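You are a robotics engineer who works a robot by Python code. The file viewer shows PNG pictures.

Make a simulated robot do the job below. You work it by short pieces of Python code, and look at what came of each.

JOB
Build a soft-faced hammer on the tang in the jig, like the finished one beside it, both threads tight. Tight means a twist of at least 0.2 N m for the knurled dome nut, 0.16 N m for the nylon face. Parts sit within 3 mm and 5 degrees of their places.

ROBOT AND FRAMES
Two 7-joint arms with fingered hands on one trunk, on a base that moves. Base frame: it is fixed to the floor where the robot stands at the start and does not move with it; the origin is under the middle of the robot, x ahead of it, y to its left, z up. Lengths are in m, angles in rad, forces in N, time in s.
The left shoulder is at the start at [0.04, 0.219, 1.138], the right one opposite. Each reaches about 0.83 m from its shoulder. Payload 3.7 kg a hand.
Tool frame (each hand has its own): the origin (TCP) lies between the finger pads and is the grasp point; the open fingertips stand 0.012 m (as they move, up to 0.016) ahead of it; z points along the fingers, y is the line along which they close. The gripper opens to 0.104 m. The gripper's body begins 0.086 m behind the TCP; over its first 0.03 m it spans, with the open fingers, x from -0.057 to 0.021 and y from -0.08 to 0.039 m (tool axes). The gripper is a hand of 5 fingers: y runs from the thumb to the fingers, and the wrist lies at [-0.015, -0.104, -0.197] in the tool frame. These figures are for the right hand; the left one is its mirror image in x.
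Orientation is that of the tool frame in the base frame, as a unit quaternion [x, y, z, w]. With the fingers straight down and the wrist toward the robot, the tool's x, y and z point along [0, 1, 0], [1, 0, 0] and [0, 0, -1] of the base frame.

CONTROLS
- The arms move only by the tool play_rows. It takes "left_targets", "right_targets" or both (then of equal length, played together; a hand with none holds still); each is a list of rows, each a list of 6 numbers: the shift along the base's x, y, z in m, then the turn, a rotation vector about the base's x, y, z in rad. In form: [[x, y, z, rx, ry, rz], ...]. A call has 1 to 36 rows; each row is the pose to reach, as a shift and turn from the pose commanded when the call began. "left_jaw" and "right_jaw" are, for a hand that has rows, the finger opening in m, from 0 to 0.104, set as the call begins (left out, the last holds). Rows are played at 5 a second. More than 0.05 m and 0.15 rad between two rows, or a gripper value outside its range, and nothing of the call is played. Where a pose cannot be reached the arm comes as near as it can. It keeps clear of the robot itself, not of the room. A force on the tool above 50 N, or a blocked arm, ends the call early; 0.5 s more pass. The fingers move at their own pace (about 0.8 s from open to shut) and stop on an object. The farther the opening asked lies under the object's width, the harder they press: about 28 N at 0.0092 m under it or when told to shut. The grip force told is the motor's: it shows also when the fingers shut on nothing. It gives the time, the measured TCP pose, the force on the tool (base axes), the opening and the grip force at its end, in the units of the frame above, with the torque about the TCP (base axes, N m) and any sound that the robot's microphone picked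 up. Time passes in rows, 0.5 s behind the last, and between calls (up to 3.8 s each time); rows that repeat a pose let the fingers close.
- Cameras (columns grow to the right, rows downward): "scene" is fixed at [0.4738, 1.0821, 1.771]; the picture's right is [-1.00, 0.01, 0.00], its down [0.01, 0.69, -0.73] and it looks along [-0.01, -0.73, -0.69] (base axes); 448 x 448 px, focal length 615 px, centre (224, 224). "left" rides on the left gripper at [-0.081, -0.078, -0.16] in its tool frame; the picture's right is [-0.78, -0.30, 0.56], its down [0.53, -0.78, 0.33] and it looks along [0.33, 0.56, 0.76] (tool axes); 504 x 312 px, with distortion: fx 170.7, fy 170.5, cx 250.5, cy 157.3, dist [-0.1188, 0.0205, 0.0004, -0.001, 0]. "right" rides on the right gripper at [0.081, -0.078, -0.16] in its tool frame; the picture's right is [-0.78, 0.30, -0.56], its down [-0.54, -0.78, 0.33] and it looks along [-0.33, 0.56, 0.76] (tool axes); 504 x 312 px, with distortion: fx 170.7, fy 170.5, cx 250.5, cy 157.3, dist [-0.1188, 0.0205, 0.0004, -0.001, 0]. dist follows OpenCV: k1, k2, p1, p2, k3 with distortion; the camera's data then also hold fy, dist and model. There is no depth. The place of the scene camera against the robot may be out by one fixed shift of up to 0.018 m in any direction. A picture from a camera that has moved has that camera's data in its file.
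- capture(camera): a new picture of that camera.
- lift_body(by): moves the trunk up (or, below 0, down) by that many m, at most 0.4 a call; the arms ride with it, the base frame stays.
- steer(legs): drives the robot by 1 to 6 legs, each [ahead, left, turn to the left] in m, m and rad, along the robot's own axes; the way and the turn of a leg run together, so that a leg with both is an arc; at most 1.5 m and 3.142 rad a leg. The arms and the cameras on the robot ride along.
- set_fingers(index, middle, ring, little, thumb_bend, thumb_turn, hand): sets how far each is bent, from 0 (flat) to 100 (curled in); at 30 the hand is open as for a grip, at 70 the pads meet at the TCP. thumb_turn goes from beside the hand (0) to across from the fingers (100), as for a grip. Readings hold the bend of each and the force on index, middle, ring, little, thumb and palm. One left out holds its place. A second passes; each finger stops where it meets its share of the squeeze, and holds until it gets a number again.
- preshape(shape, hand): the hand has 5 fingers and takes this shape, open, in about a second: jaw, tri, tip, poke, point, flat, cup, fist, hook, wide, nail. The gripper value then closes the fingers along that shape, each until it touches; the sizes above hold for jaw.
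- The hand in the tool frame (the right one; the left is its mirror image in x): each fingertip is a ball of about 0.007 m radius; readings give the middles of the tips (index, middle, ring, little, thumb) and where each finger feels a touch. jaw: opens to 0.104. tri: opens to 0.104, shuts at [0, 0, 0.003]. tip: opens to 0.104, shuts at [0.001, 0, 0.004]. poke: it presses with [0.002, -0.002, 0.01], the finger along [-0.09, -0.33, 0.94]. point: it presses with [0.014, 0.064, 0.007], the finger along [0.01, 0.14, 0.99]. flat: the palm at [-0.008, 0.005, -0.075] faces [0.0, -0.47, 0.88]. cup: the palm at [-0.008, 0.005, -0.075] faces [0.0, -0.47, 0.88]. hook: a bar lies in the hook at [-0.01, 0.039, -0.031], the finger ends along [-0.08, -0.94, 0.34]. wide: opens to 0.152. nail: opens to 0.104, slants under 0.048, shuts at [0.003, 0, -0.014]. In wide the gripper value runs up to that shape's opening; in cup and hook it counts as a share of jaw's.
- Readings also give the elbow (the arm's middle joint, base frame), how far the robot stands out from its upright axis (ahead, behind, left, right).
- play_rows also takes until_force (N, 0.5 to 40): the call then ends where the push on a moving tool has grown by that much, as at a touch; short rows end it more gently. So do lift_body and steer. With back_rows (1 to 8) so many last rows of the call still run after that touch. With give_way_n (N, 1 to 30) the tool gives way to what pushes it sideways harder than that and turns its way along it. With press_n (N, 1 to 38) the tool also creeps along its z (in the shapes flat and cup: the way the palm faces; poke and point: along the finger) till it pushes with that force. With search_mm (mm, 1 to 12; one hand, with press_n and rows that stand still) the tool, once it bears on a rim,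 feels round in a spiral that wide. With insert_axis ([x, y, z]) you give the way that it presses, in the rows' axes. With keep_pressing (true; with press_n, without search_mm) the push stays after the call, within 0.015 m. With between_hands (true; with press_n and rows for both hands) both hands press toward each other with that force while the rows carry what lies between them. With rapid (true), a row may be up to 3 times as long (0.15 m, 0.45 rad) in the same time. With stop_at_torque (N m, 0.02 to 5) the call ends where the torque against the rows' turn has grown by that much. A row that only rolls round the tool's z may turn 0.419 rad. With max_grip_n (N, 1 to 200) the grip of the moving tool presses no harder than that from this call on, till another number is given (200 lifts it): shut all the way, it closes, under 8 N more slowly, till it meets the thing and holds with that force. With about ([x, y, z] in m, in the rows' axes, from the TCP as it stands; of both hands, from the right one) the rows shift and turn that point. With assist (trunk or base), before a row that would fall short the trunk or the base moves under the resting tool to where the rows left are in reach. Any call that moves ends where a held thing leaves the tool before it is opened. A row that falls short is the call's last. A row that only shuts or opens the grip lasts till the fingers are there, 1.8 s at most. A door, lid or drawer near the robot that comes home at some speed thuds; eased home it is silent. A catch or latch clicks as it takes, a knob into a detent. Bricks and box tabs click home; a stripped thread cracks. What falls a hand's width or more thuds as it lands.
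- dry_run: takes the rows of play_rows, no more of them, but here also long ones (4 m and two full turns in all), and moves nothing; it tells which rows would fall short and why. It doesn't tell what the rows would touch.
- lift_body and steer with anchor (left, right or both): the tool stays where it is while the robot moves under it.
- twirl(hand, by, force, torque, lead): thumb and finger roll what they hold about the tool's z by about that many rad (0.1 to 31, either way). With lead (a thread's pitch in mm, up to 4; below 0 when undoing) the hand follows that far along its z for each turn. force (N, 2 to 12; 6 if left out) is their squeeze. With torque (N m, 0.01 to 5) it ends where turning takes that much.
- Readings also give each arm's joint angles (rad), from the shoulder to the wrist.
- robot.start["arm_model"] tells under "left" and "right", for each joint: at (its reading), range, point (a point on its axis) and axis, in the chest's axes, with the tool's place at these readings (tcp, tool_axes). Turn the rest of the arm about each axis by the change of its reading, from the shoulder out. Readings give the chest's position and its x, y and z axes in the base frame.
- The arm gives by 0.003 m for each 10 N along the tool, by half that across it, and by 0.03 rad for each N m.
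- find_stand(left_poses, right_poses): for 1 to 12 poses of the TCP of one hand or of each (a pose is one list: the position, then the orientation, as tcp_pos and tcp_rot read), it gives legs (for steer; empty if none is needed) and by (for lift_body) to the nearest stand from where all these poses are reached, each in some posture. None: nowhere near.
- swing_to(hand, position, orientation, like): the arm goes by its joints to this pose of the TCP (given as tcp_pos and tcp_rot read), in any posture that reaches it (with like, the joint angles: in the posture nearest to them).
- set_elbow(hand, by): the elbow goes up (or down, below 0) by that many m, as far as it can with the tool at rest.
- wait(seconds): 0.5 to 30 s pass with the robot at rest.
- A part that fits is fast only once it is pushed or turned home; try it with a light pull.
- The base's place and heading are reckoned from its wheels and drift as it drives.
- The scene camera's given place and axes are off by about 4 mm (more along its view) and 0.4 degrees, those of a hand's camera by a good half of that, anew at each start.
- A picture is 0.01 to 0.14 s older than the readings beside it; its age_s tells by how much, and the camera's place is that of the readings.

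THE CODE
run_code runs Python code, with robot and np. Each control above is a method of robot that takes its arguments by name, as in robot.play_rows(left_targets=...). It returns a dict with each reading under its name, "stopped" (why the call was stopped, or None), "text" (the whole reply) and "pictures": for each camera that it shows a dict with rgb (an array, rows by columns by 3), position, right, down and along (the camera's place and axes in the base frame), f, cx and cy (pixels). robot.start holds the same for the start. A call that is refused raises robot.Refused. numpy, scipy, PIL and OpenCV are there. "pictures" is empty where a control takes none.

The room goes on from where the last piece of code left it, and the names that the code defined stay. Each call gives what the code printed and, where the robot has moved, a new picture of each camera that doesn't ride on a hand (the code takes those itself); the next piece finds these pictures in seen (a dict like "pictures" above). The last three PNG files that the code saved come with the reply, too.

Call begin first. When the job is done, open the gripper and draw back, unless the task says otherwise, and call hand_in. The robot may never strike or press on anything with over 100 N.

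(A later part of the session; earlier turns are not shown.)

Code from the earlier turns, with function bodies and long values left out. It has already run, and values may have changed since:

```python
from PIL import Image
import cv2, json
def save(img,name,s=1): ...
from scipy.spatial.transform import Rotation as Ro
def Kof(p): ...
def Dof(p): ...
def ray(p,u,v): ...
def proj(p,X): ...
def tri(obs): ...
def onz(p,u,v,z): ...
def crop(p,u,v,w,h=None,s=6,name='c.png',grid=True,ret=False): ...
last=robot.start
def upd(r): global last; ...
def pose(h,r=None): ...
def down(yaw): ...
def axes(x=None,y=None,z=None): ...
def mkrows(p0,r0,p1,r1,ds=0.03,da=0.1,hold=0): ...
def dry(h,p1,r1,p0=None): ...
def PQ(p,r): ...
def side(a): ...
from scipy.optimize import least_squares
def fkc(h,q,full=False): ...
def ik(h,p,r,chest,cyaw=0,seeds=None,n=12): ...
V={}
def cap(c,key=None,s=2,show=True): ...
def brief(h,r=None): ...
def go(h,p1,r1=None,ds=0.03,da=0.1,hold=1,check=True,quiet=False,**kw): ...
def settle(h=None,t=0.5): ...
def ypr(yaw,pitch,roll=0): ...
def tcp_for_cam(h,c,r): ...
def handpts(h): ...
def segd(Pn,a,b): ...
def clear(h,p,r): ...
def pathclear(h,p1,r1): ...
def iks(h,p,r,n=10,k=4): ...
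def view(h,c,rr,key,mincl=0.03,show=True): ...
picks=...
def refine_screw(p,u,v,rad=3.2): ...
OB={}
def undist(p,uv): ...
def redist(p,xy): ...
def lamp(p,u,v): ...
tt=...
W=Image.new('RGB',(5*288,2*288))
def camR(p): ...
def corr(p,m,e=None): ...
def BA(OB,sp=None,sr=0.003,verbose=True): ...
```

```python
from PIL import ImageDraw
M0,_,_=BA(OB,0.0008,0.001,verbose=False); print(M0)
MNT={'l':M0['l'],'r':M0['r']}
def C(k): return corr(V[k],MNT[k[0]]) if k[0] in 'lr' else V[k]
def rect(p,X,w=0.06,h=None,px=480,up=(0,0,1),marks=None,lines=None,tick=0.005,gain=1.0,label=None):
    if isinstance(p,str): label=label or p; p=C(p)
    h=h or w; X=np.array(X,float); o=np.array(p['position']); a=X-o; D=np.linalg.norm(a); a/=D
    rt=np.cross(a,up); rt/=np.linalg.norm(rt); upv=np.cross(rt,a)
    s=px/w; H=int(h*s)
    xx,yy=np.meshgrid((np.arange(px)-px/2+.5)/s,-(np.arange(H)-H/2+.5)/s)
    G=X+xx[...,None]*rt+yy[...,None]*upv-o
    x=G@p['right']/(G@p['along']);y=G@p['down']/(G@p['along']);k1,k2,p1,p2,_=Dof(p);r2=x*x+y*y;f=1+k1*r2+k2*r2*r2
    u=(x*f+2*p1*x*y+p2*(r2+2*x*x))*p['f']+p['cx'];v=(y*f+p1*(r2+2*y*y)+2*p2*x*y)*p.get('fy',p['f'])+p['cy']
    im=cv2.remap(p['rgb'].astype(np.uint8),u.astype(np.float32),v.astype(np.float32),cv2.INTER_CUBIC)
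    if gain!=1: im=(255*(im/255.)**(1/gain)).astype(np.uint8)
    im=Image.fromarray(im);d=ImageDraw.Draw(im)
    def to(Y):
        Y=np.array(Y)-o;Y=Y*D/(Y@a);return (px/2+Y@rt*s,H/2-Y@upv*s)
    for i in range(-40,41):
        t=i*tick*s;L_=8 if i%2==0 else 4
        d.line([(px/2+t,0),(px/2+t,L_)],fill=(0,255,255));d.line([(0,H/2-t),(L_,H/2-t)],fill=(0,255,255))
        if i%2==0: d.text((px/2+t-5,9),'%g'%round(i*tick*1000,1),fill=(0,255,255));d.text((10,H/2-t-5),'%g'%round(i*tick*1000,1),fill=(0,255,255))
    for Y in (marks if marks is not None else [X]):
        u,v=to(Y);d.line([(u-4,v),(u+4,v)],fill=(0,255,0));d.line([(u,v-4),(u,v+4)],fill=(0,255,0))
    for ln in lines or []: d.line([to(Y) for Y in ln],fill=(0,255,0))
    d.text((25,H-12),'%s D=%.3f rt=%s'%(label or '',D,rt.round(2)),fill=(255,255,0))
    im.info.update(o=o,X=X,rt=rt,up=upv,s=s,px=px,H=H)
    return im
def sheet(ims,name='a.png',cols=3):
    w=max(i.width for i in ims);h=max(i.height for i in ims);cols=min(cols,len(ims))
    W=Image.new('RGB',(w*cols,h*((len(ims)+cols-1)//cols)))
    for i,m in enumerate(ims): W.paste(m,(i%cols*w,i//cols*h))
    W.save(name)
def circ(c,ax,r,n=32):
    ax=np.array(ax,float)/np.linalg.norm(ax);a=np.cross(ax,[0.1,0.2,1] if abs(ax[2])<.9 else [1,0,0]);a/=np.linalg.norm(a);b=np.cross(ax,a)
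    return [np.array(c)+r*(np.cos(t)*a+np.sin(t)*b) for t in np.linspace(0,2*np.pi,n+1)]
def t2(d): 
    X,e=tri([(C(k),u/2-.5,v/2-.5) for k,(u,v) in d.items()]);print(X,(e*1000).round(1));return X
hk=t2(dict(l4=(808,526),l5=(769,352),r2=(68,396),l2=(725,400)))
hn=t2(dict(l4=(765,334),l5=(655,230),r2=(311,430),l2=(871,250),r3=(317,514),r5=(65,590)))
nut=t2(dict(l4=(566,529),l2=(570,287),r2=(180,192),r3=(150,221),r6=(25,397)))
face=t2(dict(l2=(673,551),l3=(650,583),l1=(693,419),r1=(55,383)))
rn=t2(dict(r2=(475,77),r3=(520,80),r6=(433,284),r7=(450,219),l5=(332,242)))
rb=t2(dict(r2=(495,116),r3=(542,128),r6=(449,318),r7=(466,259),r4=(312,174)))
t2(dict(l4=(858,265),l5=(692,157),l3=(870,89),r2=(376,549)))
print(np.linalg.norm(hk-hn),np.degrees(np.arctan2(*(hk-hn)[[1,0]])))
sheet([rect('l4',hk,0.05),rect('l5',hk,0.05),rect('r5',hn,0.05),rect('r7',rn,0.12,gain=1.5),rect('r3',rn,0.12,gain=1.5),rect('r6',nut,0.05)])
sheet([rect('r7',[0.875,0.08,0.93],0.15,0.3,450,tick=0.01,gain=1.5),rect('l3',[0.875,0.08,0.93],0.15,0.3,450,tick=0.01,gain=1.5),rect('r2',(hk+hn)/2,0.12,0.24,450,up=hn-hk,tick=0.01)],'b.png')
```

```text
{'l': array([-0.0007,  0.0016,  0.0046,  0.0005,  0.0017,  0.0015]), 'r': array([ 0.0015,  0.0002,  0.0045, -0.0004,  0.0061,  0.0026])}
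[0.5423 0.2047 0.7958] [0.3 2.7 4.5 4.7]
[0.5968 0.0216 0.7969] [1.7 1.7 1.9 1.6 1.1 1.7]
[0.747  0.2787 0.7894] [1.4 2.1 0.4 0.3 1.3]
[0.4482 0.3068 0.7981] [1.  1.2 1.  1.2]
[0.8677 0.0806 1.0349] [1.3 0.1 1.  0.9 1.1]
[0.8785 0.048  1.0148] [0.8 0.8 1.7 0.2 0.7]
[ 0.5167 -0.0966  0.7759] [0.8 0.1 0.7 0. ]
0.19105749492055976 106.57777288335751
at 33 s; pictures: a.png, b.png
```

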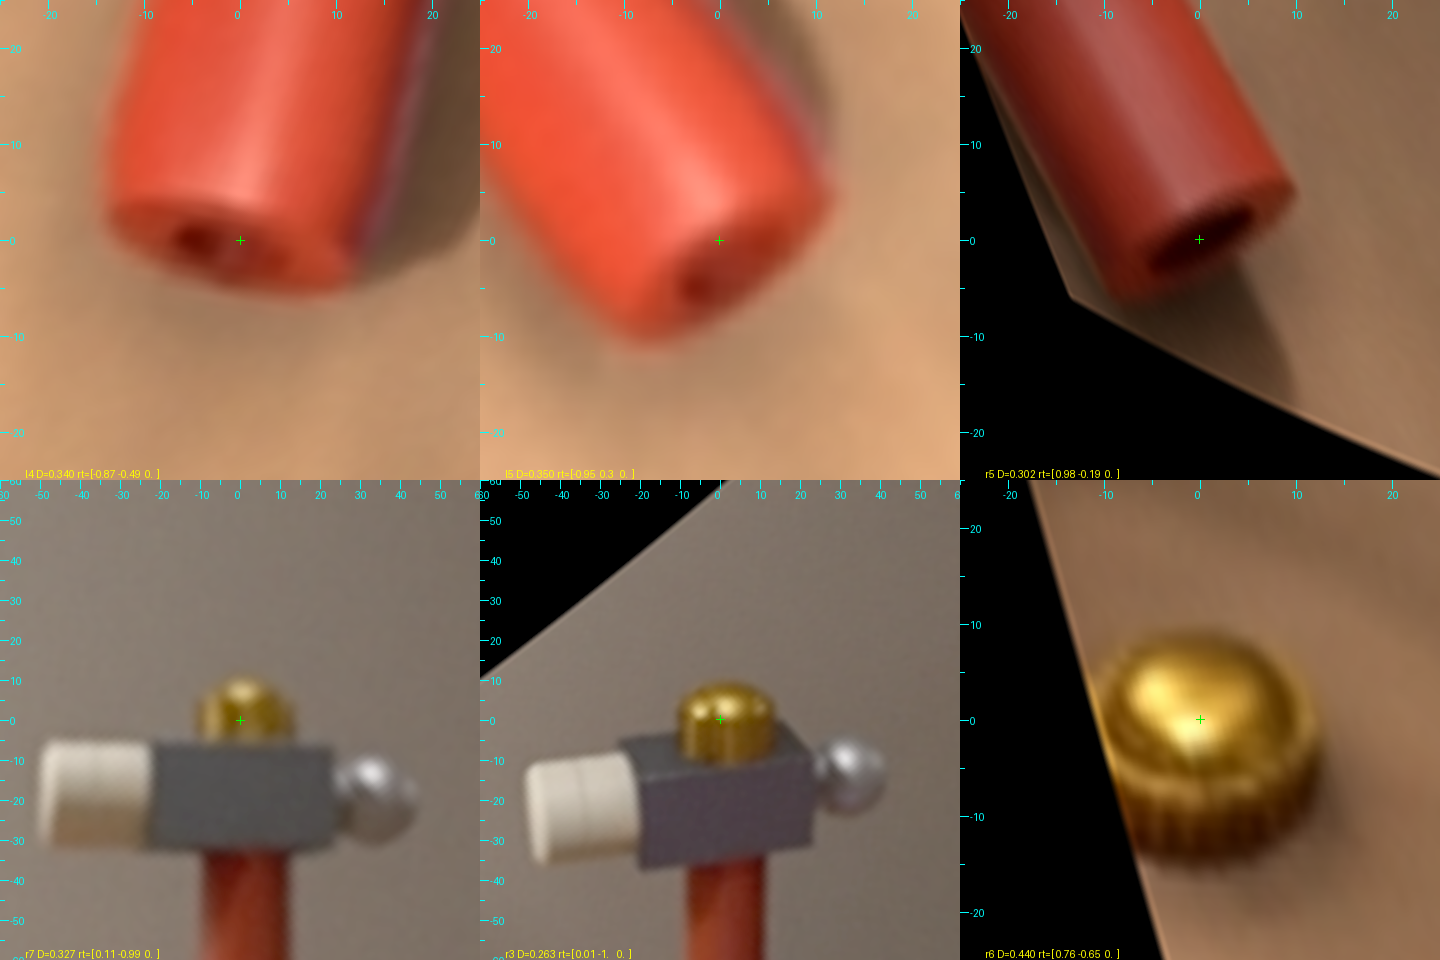

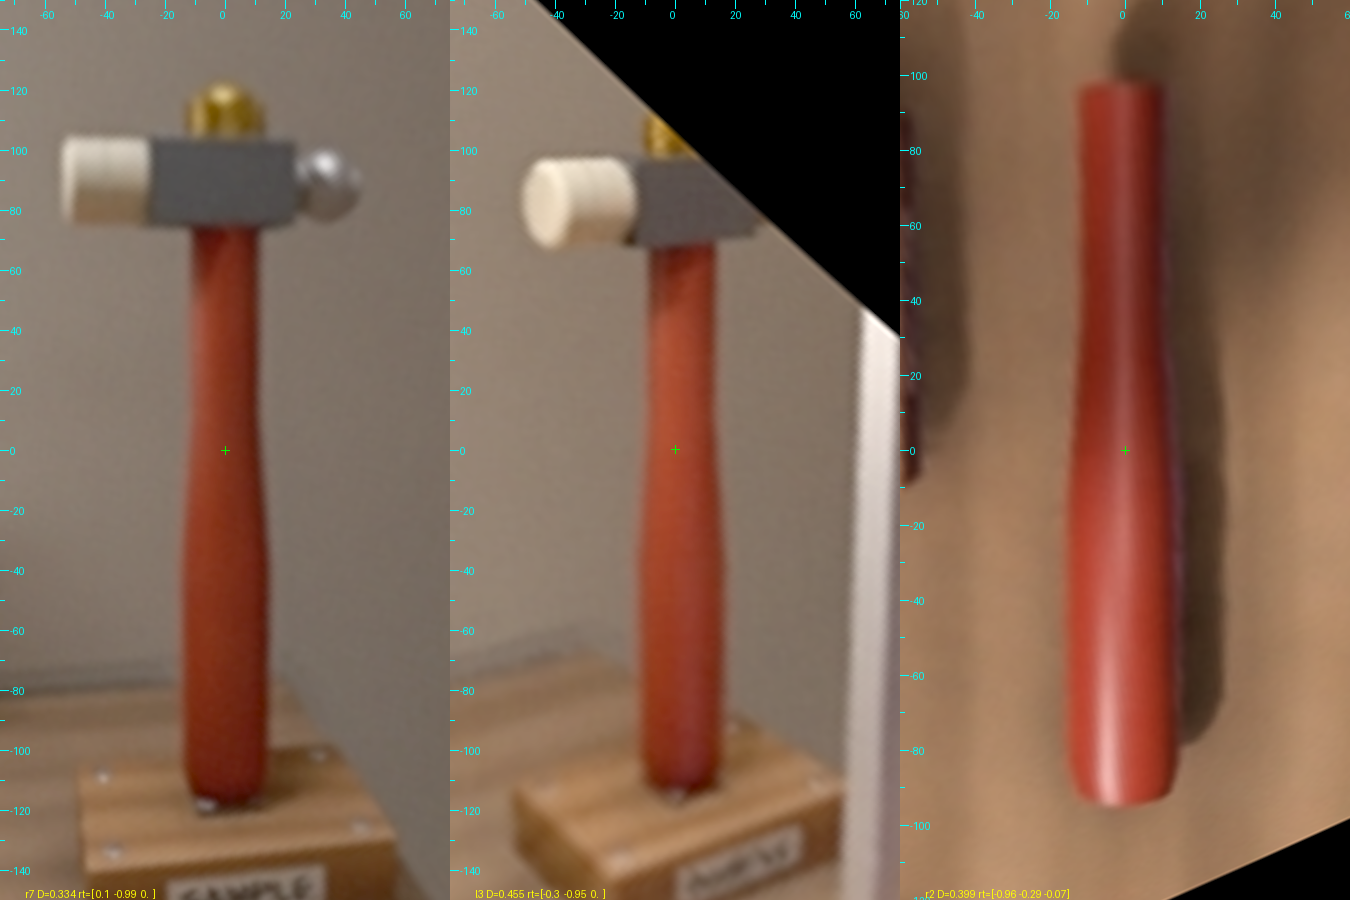

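```python
TANG=np.array([0.6697,0.1030,1.0365]); JY=16.6; ZT=0.776
OBS={'tang':([0.6697,0.103,0.8],[0.6697,0.103,1.037],0.006),'ref':([0.868,0.080,0.8],[0.868,0.080,1.04],0.016),'refhead':([0.855,0.122,1.015],[0.878,0.048,1.015],0.018),'jig':([0.66,0.135,0.78],[0.68,0.07,0.78],0.035)}
def clear(h,p,r):
    H=handpts(h);W=r.apply(H[:,:3])+p
    d={k:float((segd(W,a,b)-H[:,3]-rr).min()) for k,(a,b,rr) in OBS.items()}
    d['table']=float((W[:,2]-H[:,3]).min()-ZT)
    return d
def track(h,q,wps,verbose=True):
    ch=np.array(last['chest position']); mn=9
    for (p0,r0),(p1,r1) in zip(wps[:-1],wps[1:]):
        p0=np.array(p0)
        for row in mkrows(p0,r0,p1,r1,0.05,0.2):
            o=ik(h,p0+row[:3],Ro.from_rotvec(row[3:])*r0,ch,seeds=[q])
            if not o: print('    fail');return -1
            if np.abs(o[0][1]-q).max()>0.9: print('    jump',np.abs(o[0][1]-q).max().round(2))
            q=o[0][1];mn=min(mn,o[0][0])
        if verbose: print('      ',round(o[0][0],2),q.round(2),o[0][2].round(2))
    return mn
G=(hk+hn)/2;G[2]=0.794
for a in (-45,-70):
  wps=[(G+[0,0,0.12],down(JY)),(G,down(JY)),(G+[-0.02,0.05,0.2],down(JY)),([0.62,0.2,1.17],side(a)),([0.67,0.103,1.16],side(a)),([0.67,0.103,0.905],side(a))]
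  for o in ik('left',*wps[0],np.array(last['chest position']),n=10)[:3]:
    print(a,o[1].round(2),o[2].round(2)); print(track('left',o[1],wps))
print(clear('left',G,down(JY)))
```

```text
-45 [ 1.71  0.61 -1.82  2.14  0.95 -1.55  1.88] [0.43 0.38 1.17]
       0.43 [ 1.18  0.61 -1.63  2.02  0.52 -1.58  1.77] [0.41 0.38 1.03]
       0.26 [ 1.96  0.8  -1.79  2.26  1.18 -1.55  1.75] [0.38 0.43 1.22]
       0.08 [ 0.48  0.42  0.02  2.43  0.35 -1.27  1.84] [0.31 0.35 0.89]
       0.27 [ 0.61  0.22 -0.33  2.25 -0.02 -1.23  1.94] [0.36 0.28 0.89]
       0.46 [-0.    0.06 -0.22  1.9  -0.25 -0.32  1.87] [0.18 0.23 0.82]
0.07446728339212871
-45 [ 1.82  0.58 -1.94  2.14 -2.14  1.46 -1.2 ] [0.43 0.38 1.2 ]
       0.38 [ 1.48  0.55 -1.99  2.02 -2.48  1.42 -1.14] [0.44 0.37 1.1 ]
       0.26 [ 2.    0.79 -1.85  2.26 -1.95  1.52 -1.38] [0.38 0.43 1.23]
       0.07 [ 0.48  0.54 -0.04  2.43 -2.8   1.22 -1.17] [0.3  0.38 0.91]
    fail
-1
-45 [ 0.43 -0.26 -0.28  2.14 -0.52 -2.01  0.26] [0.31 0.13 0.87]
       0.25 [ 0.32  0.18 -0.58  2.02 -0.17 -1.76  0.82] [0.27 0.26 0.84]
    fail
-1
-70 [ 1.71  0.61 -1.82  2.14  0.95 -1.55  1.88] [0.43 0.38 1.17]
       0.43 [ 1.18  0.61 -1.63  2.02  0.52 -1.58  1.77] [0.41 0.38 1.03]
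       0.26 [ 1.96  0.8  -1.79  2.26  1.18 -1.55  1.75] [0.38 0.43 1.22]
       0.35 [ 0.44  0.76  0.07  2.16  1.16 -0.86  1.55] [0.28 0.44 0.94]
       0.44 [ 0.64  0.47 -0.21  2.07  0.78 -0.92  1.64] [0.35 0.36 0.92]
       0.78 [ 0.27  0.62 -0.56  1.74  1.09 -0.07  1.15] [0.25 0.39 0.89]
0.22357491998908152
-70 [ 1.82  0.58 -1.94  2.14 -2.14  1.46 -1.2 ] [0.43 0.38 1.2 ]
       0.38 [ 1.48  0.55 -1.99  2.02 -2.48  1.42 -1.14] [0.44 0.37 1.1 ]
       0.26 [ 2.    0.79 -1.85  2.26 -1.95  1.52 -1.38] [0.38 0.43 1.23]
       0.35 [ 0.45  1.02 -0.09  2.16 -1.98  0.6  -1.43] [0.25 0.49 0.99]
       0.44 [ 0.67  0.55 -0.28  2.07 -2.37  0.85 -1.41] [0.34 0.38 0.93]
       0.78 [ 0.27  0.61 -0.55  1.74 -2.    0.08 -2.05] [0.25 0.39 0.89]
0.22337358869150536
-70 [ 0.43 -0.26 -0.28  2.14 -0.52 -2.01  0.26] [0.31 0.13 0.87]
       0.25 [ 0.32  0.18 -0.58  2.02 -0.17 -1.76  0.82] [0.27 0.26 0.84]
    fail
-1
{'tang': 0.017749717636710856, 'ref': 0.2059544382120304, 'refhead': 0.24957723092306042, 'jig': -0.01116558284863409, 'table': 0.0040000000000000036}
at 33 s; pictures: none, as the robot has not moved
```

```python
pp=np.array([0.50,0.38,1.08]);rr=down(-20)
print(pathclear('left',pp,rr))
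go('left',pp,rr)
pp=np.array([0.52,0.38,1.0]);rr=down(0)
o=ik('left',pp,rr,np.array(last['chest position']),seeds=[np.array([1.5,1.0,-1.5,2.14,1.0,-1.4,1.4])]);print(o)
upd(robot.swing_to(hand='left',position=list(pp),orientation=list(rr.as_quat()),like=list(o[0][1])));brief('left')
settle();cap('left','l6')
```

```text
{'tang': 0.078, 'ref': 0.158, 'refhead': 0.118, 'jig': 0.174, 'table': 0.18}
left t=35.6 stop: None p [0.5025 0.3808 1.081 ] F [-0.3, 0.9, -0.1] T [0.01, 0.02, 0.01] gap 0.1036 grip 0.1 q [ 0.39  2.04 -0.22  2.04  2.06 -0.91 -0.03]
    err mm [2.5 0.8 1. ] deg [0.22 0.29 0.37]
[(np.float64(0.3274387797571321), array([ 0.4534,  1.7342, -0.3365,  2.1858,  1.3891, -1.0462,  0.6522]), array([0.1563, 0.5321, 1.1892]))]
left t=37.1 stop: None p [0.5197 0.3811 1.0013] F [-0.5, -1.4, 0.4] T [-0.01, 0.0, 0.01] gap 0.1036 grip 0.0 q [ 0.46  1.73 -0.32  2.19  1.4  -1.06  0.65]
at 38 s; pictures: scene, l6.png
```

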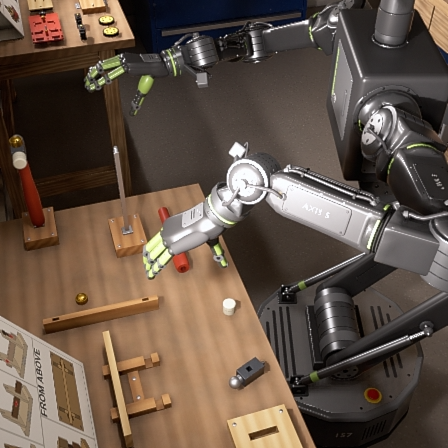

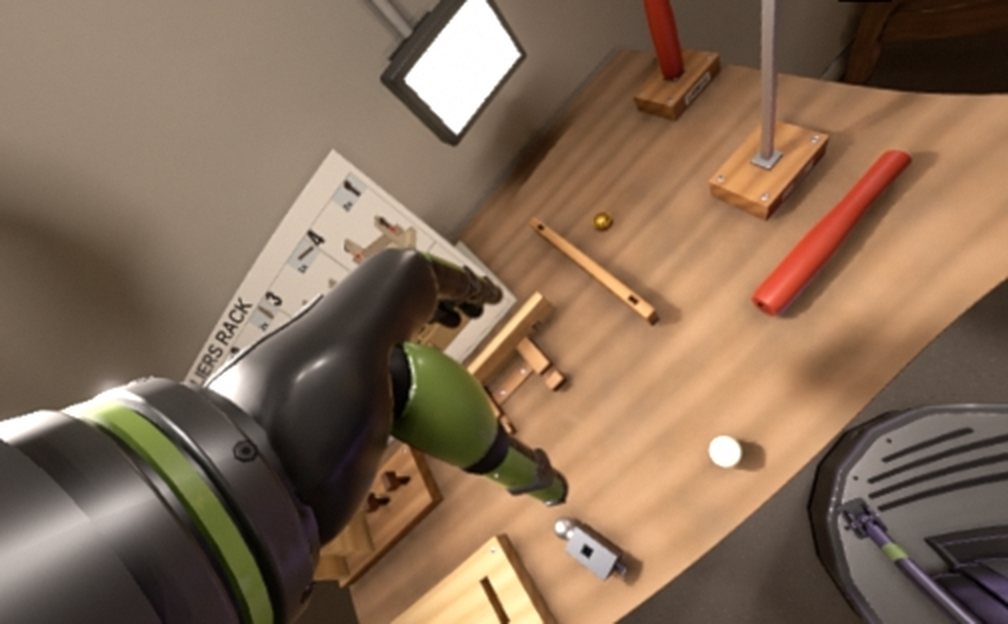

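```python
def redmask(im):
    a=np.asarray(im).astype(float);return (a[...,0]-1.75*a[...,1])/(a[...,0]+15)
def centre_rays(k,a,b,w=0.06,s0=0.05,s1=0.95,wmin=0.018,wmax=0.034,thr=0.12):
    p=C(k) if isinstance(k,str) else k;o=p['position'];ax=(b-a)/np.linalg.norm(b-a);out=[]
    for s in np.linspace(s0,s1,25):
        X=a+s*(b-a);rt=np.cross(X-o,ax);rt/=np.linalg.norm(rt)
        t=np.linspace(-w/2,w/2,121);uv=proj(p,X+t[:,None]*rt).astype(np.float32)
        if uv.min()<0 or uv[:,0].max()>503 or uv[:,1].max()>311: continue
        v=redmask(cv2.remap(p['rgb'].astype(np.uint8),uv[None,:,0],uv[None,:,1],cv2.INTER_LINEAR))[0]
        i=np.where(v>thr)[0]
        if len(i)<5 or i[0]==0 or i[-1]==120: continue
        wd=t[i[-1]]-t[i[0]]
        if wmin<wd<wmax:
            d=X+rt*(t[i[-1]]+t[i[0]])/2-o;out.append((o,d/np.linalg.norm(d),s,wd))
    return out
def fit_axis(keys,a,b,it=2,**kw):
    a=np.array(a,float);b=np.array(b,float)
    for _ in range(it):
        rs={i:centre_rays(k,a,b,**kw) for i,k in enumerate(keys)}
        ax=(b-a)/np.linalg.norm(b-a);u=np.cross(ax,[.3,.5,.8]);u/=np.linalg.norm(u);v=np.cross(ax,u)
        def f(x):
            A=a+x[0]*u+x[1]*v;B=b+x[2]*u+x[3]*v
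            return np.array([(o-A)@np.cross(d,B-A)/np.linalg.norm(np.cross(d,B-A)) for r in rs.values() for o,d,_,_ in r])*1000
        o=least_squares(f,np.zeros(4),loss='soft_l1',f_scale=0.5);x=o.x
        a,b=a+x[0]*u+x[1]*v,b+x[2]*u+x[3]*v
    i=0
    for j,r in rs.items():
        if len(r): print(keys[j] if isinstance(keys[j],str) else j,len(r),'res %.1f +- %.1f'%(o.fun[i:i+len(r)].mean(),o.fun[i:i+len(r)].std()),'w',np.round([x[3]*1000 for x in r[::4]]))
        i+=len(r)
    return a,b
hk2,hn2=fit_axis(['l2','l3','l4','l5','l6','r2','r3','r5','r1'],hk,hn);print(hk2,hn2)
go('right',[0.70,-0.16,1.05],ypr(20,45))
ax=(hn2-hk2)/np.linalg.norm(hn2-hk2);hy=np.degrees(np.arctan2(-ax[1],-ax[0]))-90;print(hy)
G=hk2+ax*0.092;G[2]=0.794
print(pathclear('left',G+[-0.04,0,0.15],down(hy)))
go('left',G+[-0.04,0,0.15],down(hy),jaw=0.055)
go('left',G+[0,0,0.06],down(hy));settle('left');cap('left','l7');print(last['left_fingertips'])
```

```text
l2 25 res -1.3 +- 0.2 w [29. 29. 29. 27. 22. 22. 22.]
l3 25 res -0.0 +- 0.3 w [29. 29. 28. 27. 23. 23. 22.]
l4 25 res -0.5 +- 0.1 w [29. 29. 29. 27. 23. 22. 21.]
l5 25 res -0.0 +- 0.2 w [30. 30. 29. 27. 23. 22. 22.]
l6 25 res 1.8 +- 0.1 w [28. 28. 30. 26. 23. 22. 22.]
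r2 25 res -0.1 +- 0.1 w [28. 29. 28. 26. 22. 21. 20.]
r3 22 res 0.4 +- 0.2 w [30. 29. 27. 24. 22. 22.]
r1 25 res 0.2 +- 0.2 w [27. 28. 28. 27. 22. 22. 21.]
[0.5428 0.2049 0.7948] [0.5973 0.0218 0.793 ]
right t=38.6 stop: None p [ 0.698  -0.1566  1.0462] F [0.5, -0.2, -1.0] T [0.01, -0.01, -0.02] gap 0.1036 grip 0.0 q [ 0.92  0.93 -0.84  2.07  0.36 -0.75  0.91]
    err mm [-2.   3.4 -3.8] deg [0.28 0.28 0.5 ]
16.585697043872045
{'tang': 0.057, 'ref': 0.247, 'refhead': 0.232, 'jig': 0.132, 'table': 0.154}
left t=41.9 stop: None p [0.5317 0.1147 0.9419] F [-0.6, -0.1, -0.3] T [0.0, 0.01, 0.01] gap 0.0548 grip 0.0 q [ 1.32  0.61 -1.3   2.28  0.84 -1.96  1.71]
    err mm [ 2.6 -2.  -2.1] deg [0.07 0.09 0.09]
left t=43.4 stop: None p [0.567  0.1169 0.8537] F [0.1, -0.1, -0.4] T [-0.03, 0.0, 0.01] gap 0.0548 grip 0.1 q [ 1.23  0.63 -1.51  2.11  0.63 -1.7   1.71]
    err mm [-2.1  0.2 -0.3] deg [0.07 0.09 0.09]
left t=43.9 stop: None p [0.5669 0.1168 0.8536] F [-0.7, -0.8, -0.7] T [0.04, 0.0, 0.0] gap 0.0548 grip 0.0 q [ 1.23  0.63 -1.51  2.11  0.63 -1.7   1.71]
[[-0.0058, 0.0346, 0.0036], [0.0112, 0.0341, 0.0042], [0.0268, 0.0347, -0.0001], [0.0415, 0.0369, -0.012], [0.0003, -0.0351, 0.003]]
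at 44 s; pictures: scene, l7.png
```

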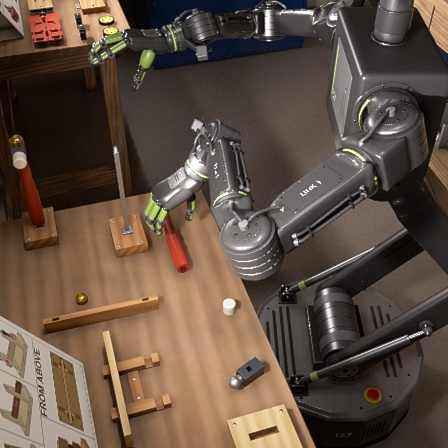

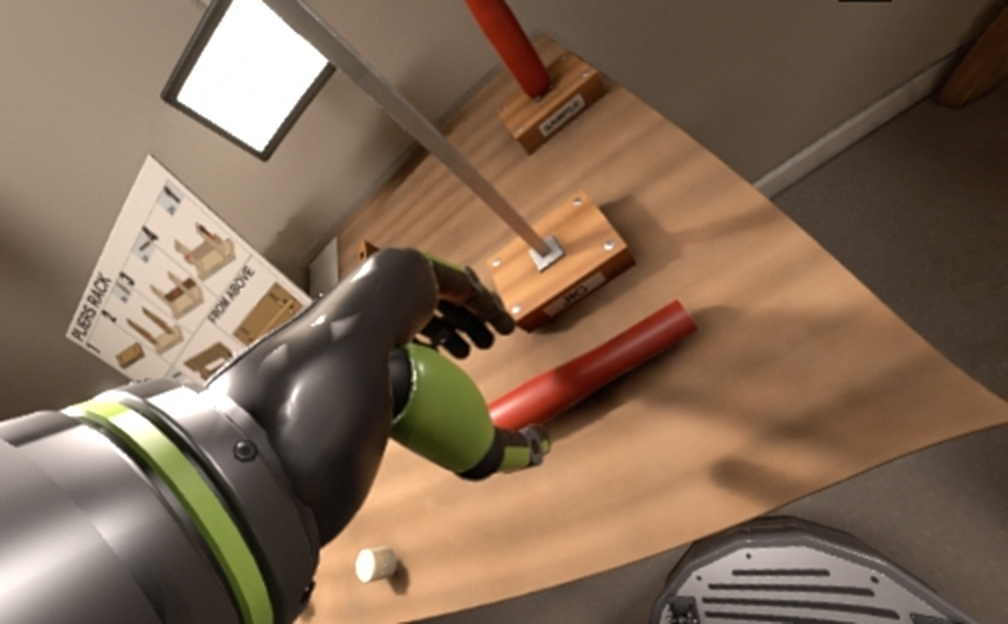

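```python
print(hk2,hn2); print(fit_axis(['l7','l3','l5','r2','r3'],hk2,hn2))
G[2]=0.796
go('left',G+[0,0,0.022],down(hy),ds=0.015)
go('left',G,down(hy),ds=0.005,until_force=4)
settle('left');print(last['left_finger forces']);cap('left','l8')
```

```text
[0.5428 0.2049 0.7948] [0.5973 0.0218 0.793 ]
l7 20 res 1.8 +- 1.8 w [23. 32. 33. 28. 25.]
l3 25 res -0.3 +- 0.3 w [29. 29. 29. 27. 24. 23. 22.]
l5 25 res -0.1 +- 0.2 w [30. 30. 29. 27. 23. 22. 22.]
r2 25 res -0.3 +- 0.3 w [28. 29. 28. 27. 22. 21. 21.]
r3 22 res 0.3 +- 0.2 w [30. 29. 27. 23. 22. 22.]
(array([0.5428, 0.2049, 0.7962]), array([0.597 , 0.0217, 0.7912]))
left t=44.8 stop: None p [0.5697 0.118  0.8173] F [-0.1, 0.4, 0.3] T [0.03, 0.01, -0.01] gap 0.0548 grip 0.1 q [ 1.17  0.63 -1.55  2.06  0.54 -1.64  1.72]
    err mm [ 0.6  1.3 -0.7] deg [0.14 0.18 0.09]
left t=46.5 stop: None p [0.5679 0.1168 0.7973] F [0.2, -0.3, 1.0] T [0.0, 0.02, -0.02] gap 0.0548 grip 0.0 q [ 1.15  0.62 -1.6   2.04  0.5  -1.59  1.75]
    err mm [-1.2  0.1  1.3] deg [-0.3  -0.21 -0.07]
left t=47.0 stop: None p [0.568  0.117  0.7974] F [0.4, 1.3, 0.3] T [0.01, 0.05, 0.01] gap 0.0548 grip 0.1 q [ 1.15  0.62 -1.6   2.04  0.5  -1.59  1.75]
[0.0, 0.1, 0.1, 0.0, 0.0, 0.0]
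at 47 s; pictures: scene, l8.png
```

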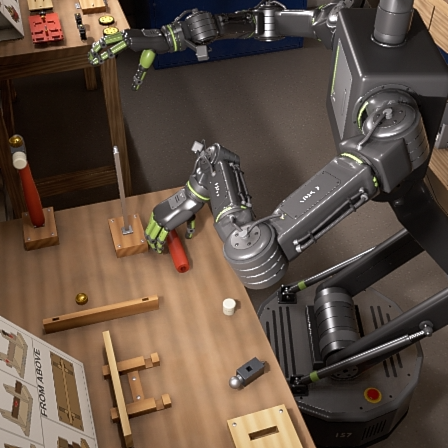

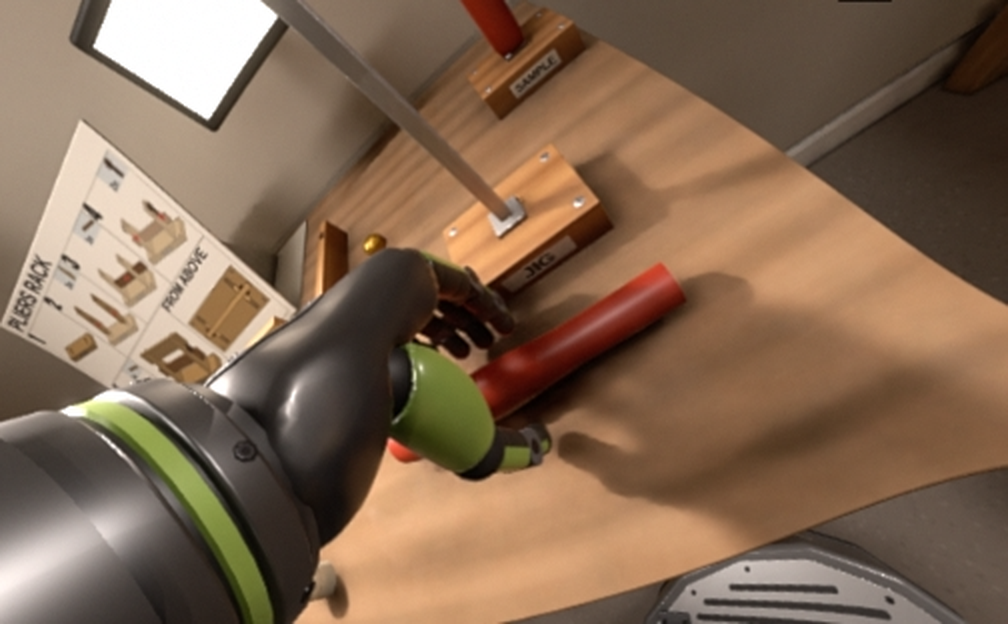

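```python
def rel(h,rows,quiet=False,**kw):
    if 'jaw' in kw: kw[h+'_jaw']=kw.pop('jaw')
    rows=[list(map(float,r))+[0.]*(6-len(r)) for r in rows]
    r=upd(robot.play_rows(**{h+'_targets':rows},**kw))
    if not quiet: brief(h)
    return r
r=rel('left',[[0,0,-0.001*i] for i in range(1,15)],until_force=2.5)
settle('left');print(last['left_finger forces'],last['left_fingertips']);print(r['text'])
```

```text
left t=49.2 stop: stopped in row 8 (left hand): the force on the tool changed by as much as was asked; the commanded pose now lies on the row's line, as far along as the tool got p [0.5678 0.1173 0.7919] F [0.1, 0.2, 0.7] T [0.01, -0.03, -0.01] gap 0.0545 grip 0.1 q [ 1.14  0.62 -1.6   2.03  0.49 -1.58  1.75]
left t=49.7 stop: None p [0.5677 0.1172 0.7919] F [0.1, 0.4, 1.3] T [0.02, -0.04, 0.01] gap 0.0545 grip 0.1 q [ 1.14  0.62 -1.6   2.03  0.49 -1.58  1.75]
[0.2, 0.3, 0.1, 0.0, 0.0, 0.0] [[-0.0065, 0.0353, 0.0043], [0.0112, 0.0341, 0.0042], [0.0268, 0.0347, -0.0001], [0.0415, 0.0369, -0.012], [0.0003, -0.0351, 0.003]]
clock: 49.2
left_tcp_pos: [0.5678, 0.1173, 0.7919]
left_tcp_rot: [0.597, 0.802, -0.001, 0.003]
left_contact_force: [0.1, 0.2, 0.7]
left_ft_torque: [0.01, -0.03, -0.01]
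left_finger_gap: 0.0545
left_grip_force: 0.1
left_shape: jaw
left_bend: [49.0, 49.0, 49.0, 49.0, 50.0, 100.0]
left_finger forces: [0.1, 0.3, 0.0, 0.0, 0.1, 0.0]
left_fingertips: [[-0.0065, 0.0353, 0.0043], [0.0112, 0.0341, 0.0042], [0.0268, 0.0347, -0.0001], [0.0415, 0.0369, -0.012], [0.0003, -0.0351, 0.003]]
left_joint angles: [1.14, 0.621, -1.599, 2.028, 0.489, -1.585, 1.751]
left_elbow: [0.4053, 0.3897, 1.0235]
right_tcp_pos: [0.6989, -0.1586, 1.0478]
right_tcp_rot: [0.529, 0.758, 0.315, 0.216]
right_contact_force: [-0.7, -0.3, 0.6]
right_ft_torque: [0.02, 0.01, -0.02]
right_finger_gap: 0.1036
right_grip_force: 0.0
right_shape: jaw
right_bend: [30.0, 30.0, 30.0, 30.0, 30.0, 97.0]
right_finger forces: [0.0, 0.1, 0.0, 0.1, 0.1, 0.0]
right_fingertips: [[0.0053, 0.0585, 0.0032], [-0.0105, 0.0584, 0.0047], [-0.0281, 0.0604, -0.0006], [-0.0434, 0.0568, -0.0191], [0.0, -0.0588, 0.0019]]
right_joint angles: [0.915, 0.929, -0.843, 2.07, 0.351, -0.754, 0.909]
right_elbow: [0.3236, -0.4659, 1.0249]
left joints allow a turn about the tool's z of: [1.222, -1.396]
trunk travel left (down, up): [-0.375, 0.096]
robot x, y, heading: [0.1166, 0.0021, 0.0]
stands out: [0.642, 0.359, 0.448, 0.542]
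chest position: [0.1215, -0.0012, 1.1372]
chest axes: [[1.0, 0.0, -0.0019], [0.0, 1.0, 0.0005], [0.0019, -0.0005, 1.0]]
stopped in row 8 (left hand): the force on the tool changed by as much as was asked; the commanded pose now lies on the row's line, as far along as the tool got
at 50 s; pictures: scene
```

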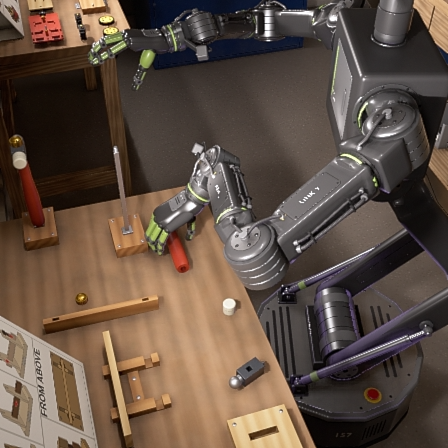

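```python
ZT=0.780
rel('left',[[0,0,0.002]]*2)
rel('left',[[0,0,0]]*5,jaw=0.0,max_grip_n=22)
print(last['left_finger forces'],last['left_fingertips'])
rel('left',[[0,0,0.008*i] for i in range(1,7)]+[[0,0,0.048]])
settle('left');print(last['left_finger forces'],last['left_fingertips']);cap('left','l9')
```

```text
left t=50.1 stop: None p [0.5689 0.116  0.7935] F [0.4, 0.0, 0.2] T [-0.03, -0.01, 0.01] gap 0.0545 grip 0.0 q [ 1.14  0.62 -1.6   2.03  0.49 -1.59  1.75]
left t=52.6 stop: None p [0.5691 0.1159 0.7934] F [-1.3, 0.3, -0.4] T [0.01, -0.01, 0.02] gap 0.0095 grip 9.6 q [ 1.14  0.62 -1.6   2.03  0.49 -1.59  1.75]
[0.7, 0.0, 0.1, 0.2, 0.8, 0.0] [[-0.0046, 0.0056, 0.003], [0.0105, 0.008, 0.0018], [0.0267, 0.011, -0.0009], [0.0408, 0.0137, -0.0121], [-0.0009, -0.0039, -0.0012]]
left t=54.5 stop: None p [0.5696 0.1161 0.8427] F [-0.3, 0.4, -1.1] T [-0.04, -0.03, -0.02] gap 0.0026 grip 22.0 q [ 1.21  0.64 -1.52  2.1   0.6  -1.68  1.71]
left t=55.0 stop: None p [0.5696 0.1163 0.8425] F [0.4, 0.8, -1.4] T [-0.03, -0.05, 0.0] gap 0.0 grip 21.7 q [ 1.21  0.64 -1.52  2.1   0.6  -1.68  1.71]
[3.9, 0.0, 0.1, 0.9, 4.8, 0.0] [[-0.0038, 0.0062, 0.0053], [0.0111, 0.0001, 0.0013], [0.0269, 0.0036, -0.0011], [0.0431, 0.0129, -0.012], [-0.0012, -0.0003, -0.0008]]
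at 55 s; pictures: scene, l9.png
```

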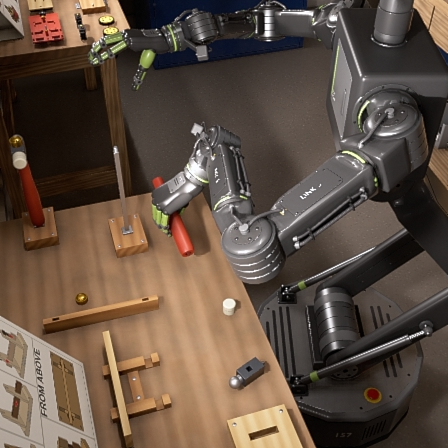

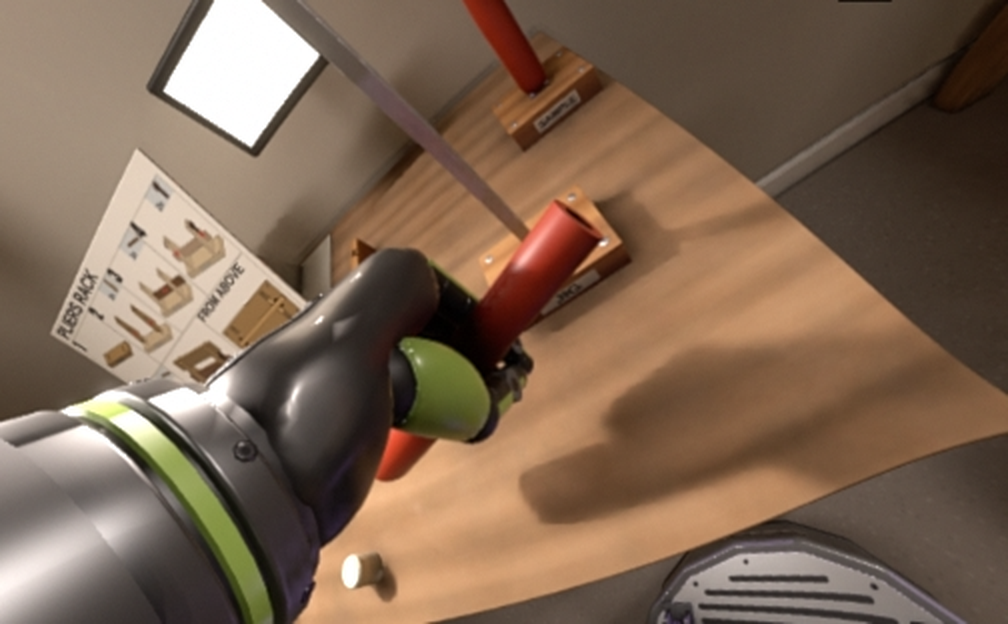

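```python
print(last['text'])
s=robot.capture(camera='scene')['pictures']['scene'];crop(s,170,210,110,110,8,'a.png')
go('right',[0.70,-0.14,1.02],ypr(45,25));settle();cap('right','r8')
```

```text
clock: 55.0
left_tcp_pos: [0.5696, 0.1163, 0.8425]
left_tcp_rot: [0.598, 0.802, -0.001, 0.003]
left_contact_force: [0.4, 0.8, -1.4]
left_mean force: [0.21, -0.23, -0.4]
left_ft_torque: [-0.03, -0.05, 0.0]
left_finger_gap: 0.0
left_grip_force: 21.7
left_shape: jaw
left_bend: [69.0, 72.0, 71.0, 67.0, 70.0, 100.0]
left_finger forces: [3.9, 0.0, 0.1, 0.9, 4.8, 0.0]
left_fingertips: [[-0.0038, 0.0062, 0.0053], [0.0111, 0.0001, 0.0013], [0.0269, 0.0036, -0.0011], [0.0431, 0.0129, -0.012], [-0.0012, -0.0003, -0.0008]]
left_touch: [[-0.0081, 0.015, -0.0378], -, -, [0.0434, 0.0107, -0.0168], [0.0008, -0.0101, -0.03]]
left_joint angles: [1.21, 0.635, -1.515, 2.101, 0.597, -1.679, 1.71]
left_elbow: [0.4081, 0.3914, 1.0437]
right_tcp_pos: [0.6989, -0.1586, 1.0478]
right_tcp_rot: [0.529, 0.758, 0.315, 0.216]
right_contact_force: [-0.6, 0.1, -0.4]
right_mean force: [0.19, 0.21, -0.06]
right_ft_torque: [-0.01, 0.01, -0.02]
right_finger_gap: 0.1036
right_grip_force: 0.0
right_shape: jaw
right_bend: [30.0, 30.0, 30.0, 30.0, 30.0, 97.0]
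right_finger forces: [0.0, 0.0, 0.0, 0.1, 0.1, 0.0]
right_fingertips: [[0.0053, 0.0585, 0.0032], [-0.0105, 0.0584, 0.0047], [-0.0281, 0.0604, -0.0006], [-0.0434, 0.0568, -0.0191], [0.0, -0.0588, 0.0019]]
right_joint angles: [0.915, 0.929, -0.843, 2.07, 0.351, -0.754, 0.909]
right_elbow: [0.3236, -0.4659, 1.0249]
trunk travel left (down, up): [-0.375, 0.096]
robot x, y, heading: [0.1166, 0.0021, 0.0]
stands out: [0.642, 0.359, 0.453, 0.542]
chest position: [0.1217, -0.0012, 1.1372]
chest axes: [[1.0, 0.0, -0.002], [0.0, 1.0, 0.0005], [0.002, -0.0005, 1.0]]
right t=56.9 stop: None p [ 0.7017 -0.14    1.0188] F [0.3, 0.3, 0.6] T [0.0, 0.01, -0.01] gap 0.1036 grip 0.1 q [ 1.3   0.91 -1.14  1.72  1.47 -0.72 -0.04]
    err mm [ 1.7  0.  -1.2] deg [-0.13 -0.25  0.16]
at 57 s; pictures: scene, a.png, r8.png
```

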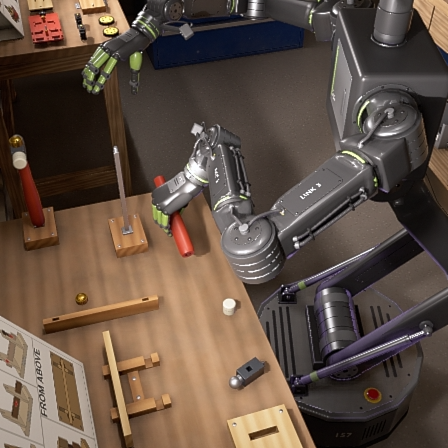

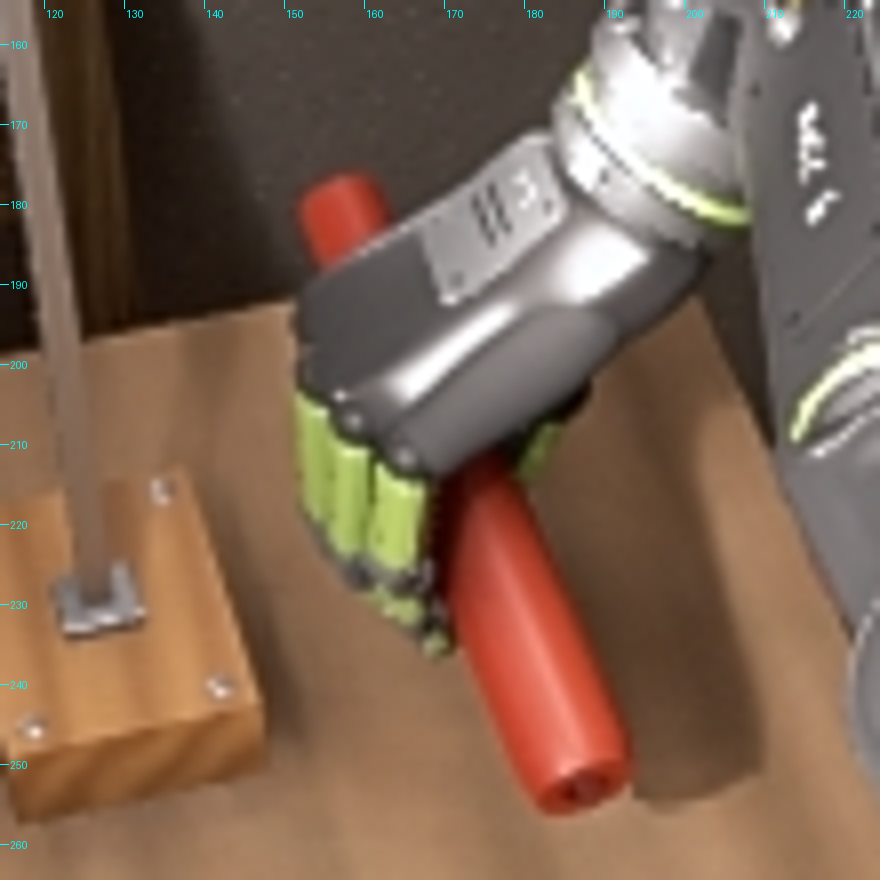

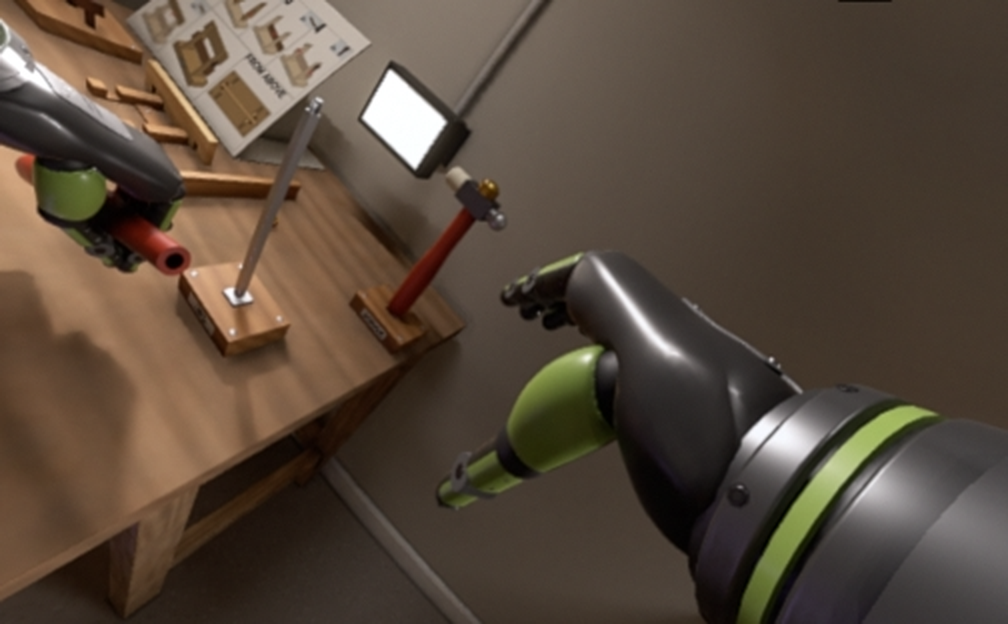

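```python
def fing(h='left'):
    print('bend',last[h+'_bend'],'forces',last[h+'_finger forces'],'gap',last[h+'_finger_gap'],'grip',last[h+'_grip_force']);print('   tips',last[h+'_fingertips']);print('   touch',last.get(h+'_touch'))
fing()
upd(robot.set_fingers(hand='left',index=73,middle=79,ring=78,little=70,thumb_bend=73));fing()
settle(t=1);fing();cap('left','l10');cap('right','r9')
```

```text
bend [68.0, 72.0, 72.0, 68.0, 70.0, 100.0] forces [4.0, 0.0, 0.1, 1.2, 5.2, 0.1] gap 0.0 grip 21.9
   tips [[-0.006, 0.0057, 0.0056], [0.0101, 0.0004, 0.0006], [0.0262, -0.0002, -0.0011], [0.0424, 0.0118, -0.0109], [-0.0011, 0.0002, 0.0]]
   touch [[-0.0087, 0.0131, -0.041], None, None, [0.0425, 0.0087, -0.0182], [0.0, -0.0105, -0.0327]]
bend [63.0, 77.0, 76.0, 70.0, 72.0, 100.0] forces [0.0, 0.1, 0.8, 0.0, 0.5, 0.4] gap 0.0027 grip 0.8
   tips [[-0.0073, 0.0123, 0.0057], [0.0106, -0.0061, -0.0099], [0.0262, -0.0064, -0.0097], [0.042, 0.0099, -0.0118], [-0.0017, -0.004, 0.0013]]
   touch [None, None, [0.0278, -0.0096, -0.0144], None, [0.0024, -0.0161, -0.0401]]
bend [63.0, 78.0, 78.0, 70.0, 73.0, 100.0] forces [0.0, 0.1, 0.2, 0.0, 0.0, 0.0] gap 0.0013 grip 0.0
   tips [[-0.0073, 0.0123, 0.0057], [0.0101, -0.0068, -0.0131], [0.0254, -0.0092, -0.0148], [0.042, 0.0099, -0.0118], [-0.0021, -0.0022, -0.0004]]
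   touch None
at 60 s; pictures: scene, l10.png, r9.png
```

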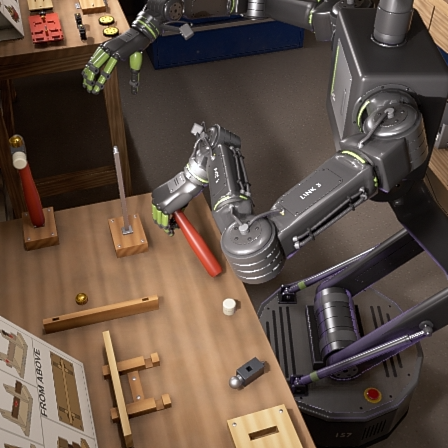

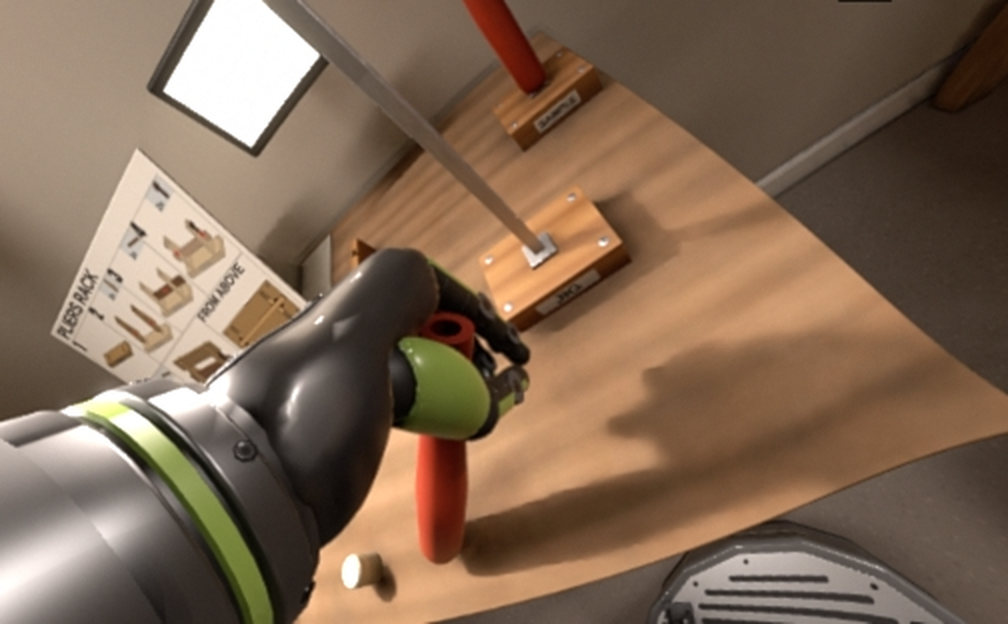

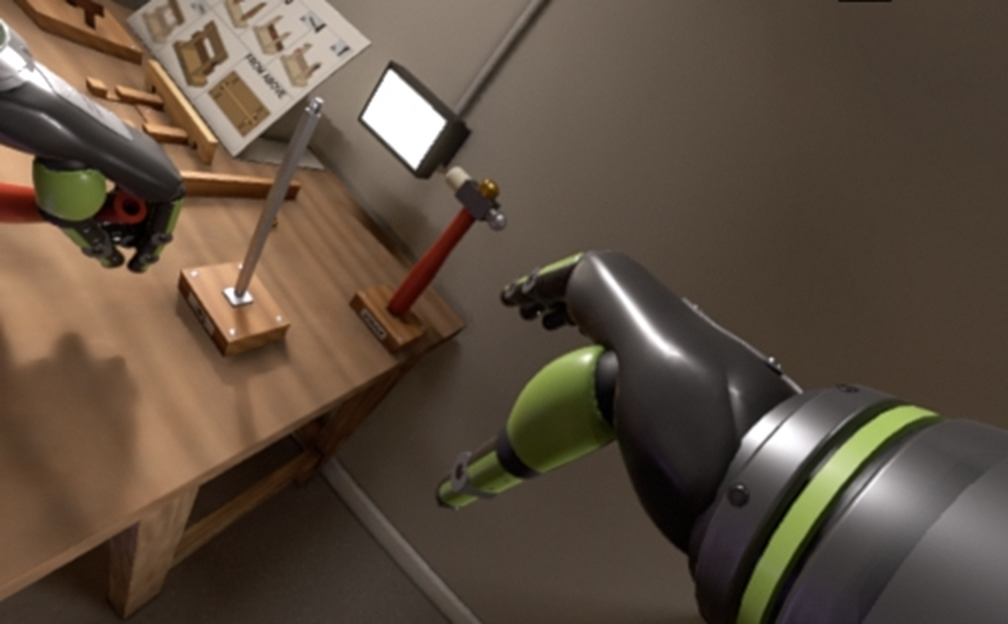

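```python
s=robot.capture(camera='scene')['pictures']['scene'];crop(s,195,240,110,110,8,'a.png')
thin=t2(dict(l10=(447,327),r9=(127,208)))
o,d=ray(C('l10'),441/2,552/2)
ts=np.linspace(0.1,0.5,400);Xs=o+ts[:,None]*d;i=np.argmin(np.abs(np.linalg.norm(Xs-thin,axis=1)-0.19)+(ts<0.2));thick=Xs[i];print(thick)
p,R_=pose('left');print('tool',R_.inv().apply(thin-p),R_.inv().apply(thick-p))
e0=np.array([0.5167,-0.0966]);n=np.array([np.cos(np.radians(JY)),np.sin(np.radians(JY))]);print('to edge',(thick[:2]-e0)@n)
sheet([rect('r9',thin,0.14,gain=1.6,px=700),rect('l10',thin,0.14,gain=1.6,px=700)],'b.png')
```

```text
[0.5731 0.1019 0.9083] [0.5 0.5]
[0.4691 0.2115 0.7934]
tool [-0.0152 -0.0005 -0.0657] [ 0.1202 -0.0691  0.0484]
to edge 0.04242051139484343
at 60 s; pictures: a.png, b.png
```

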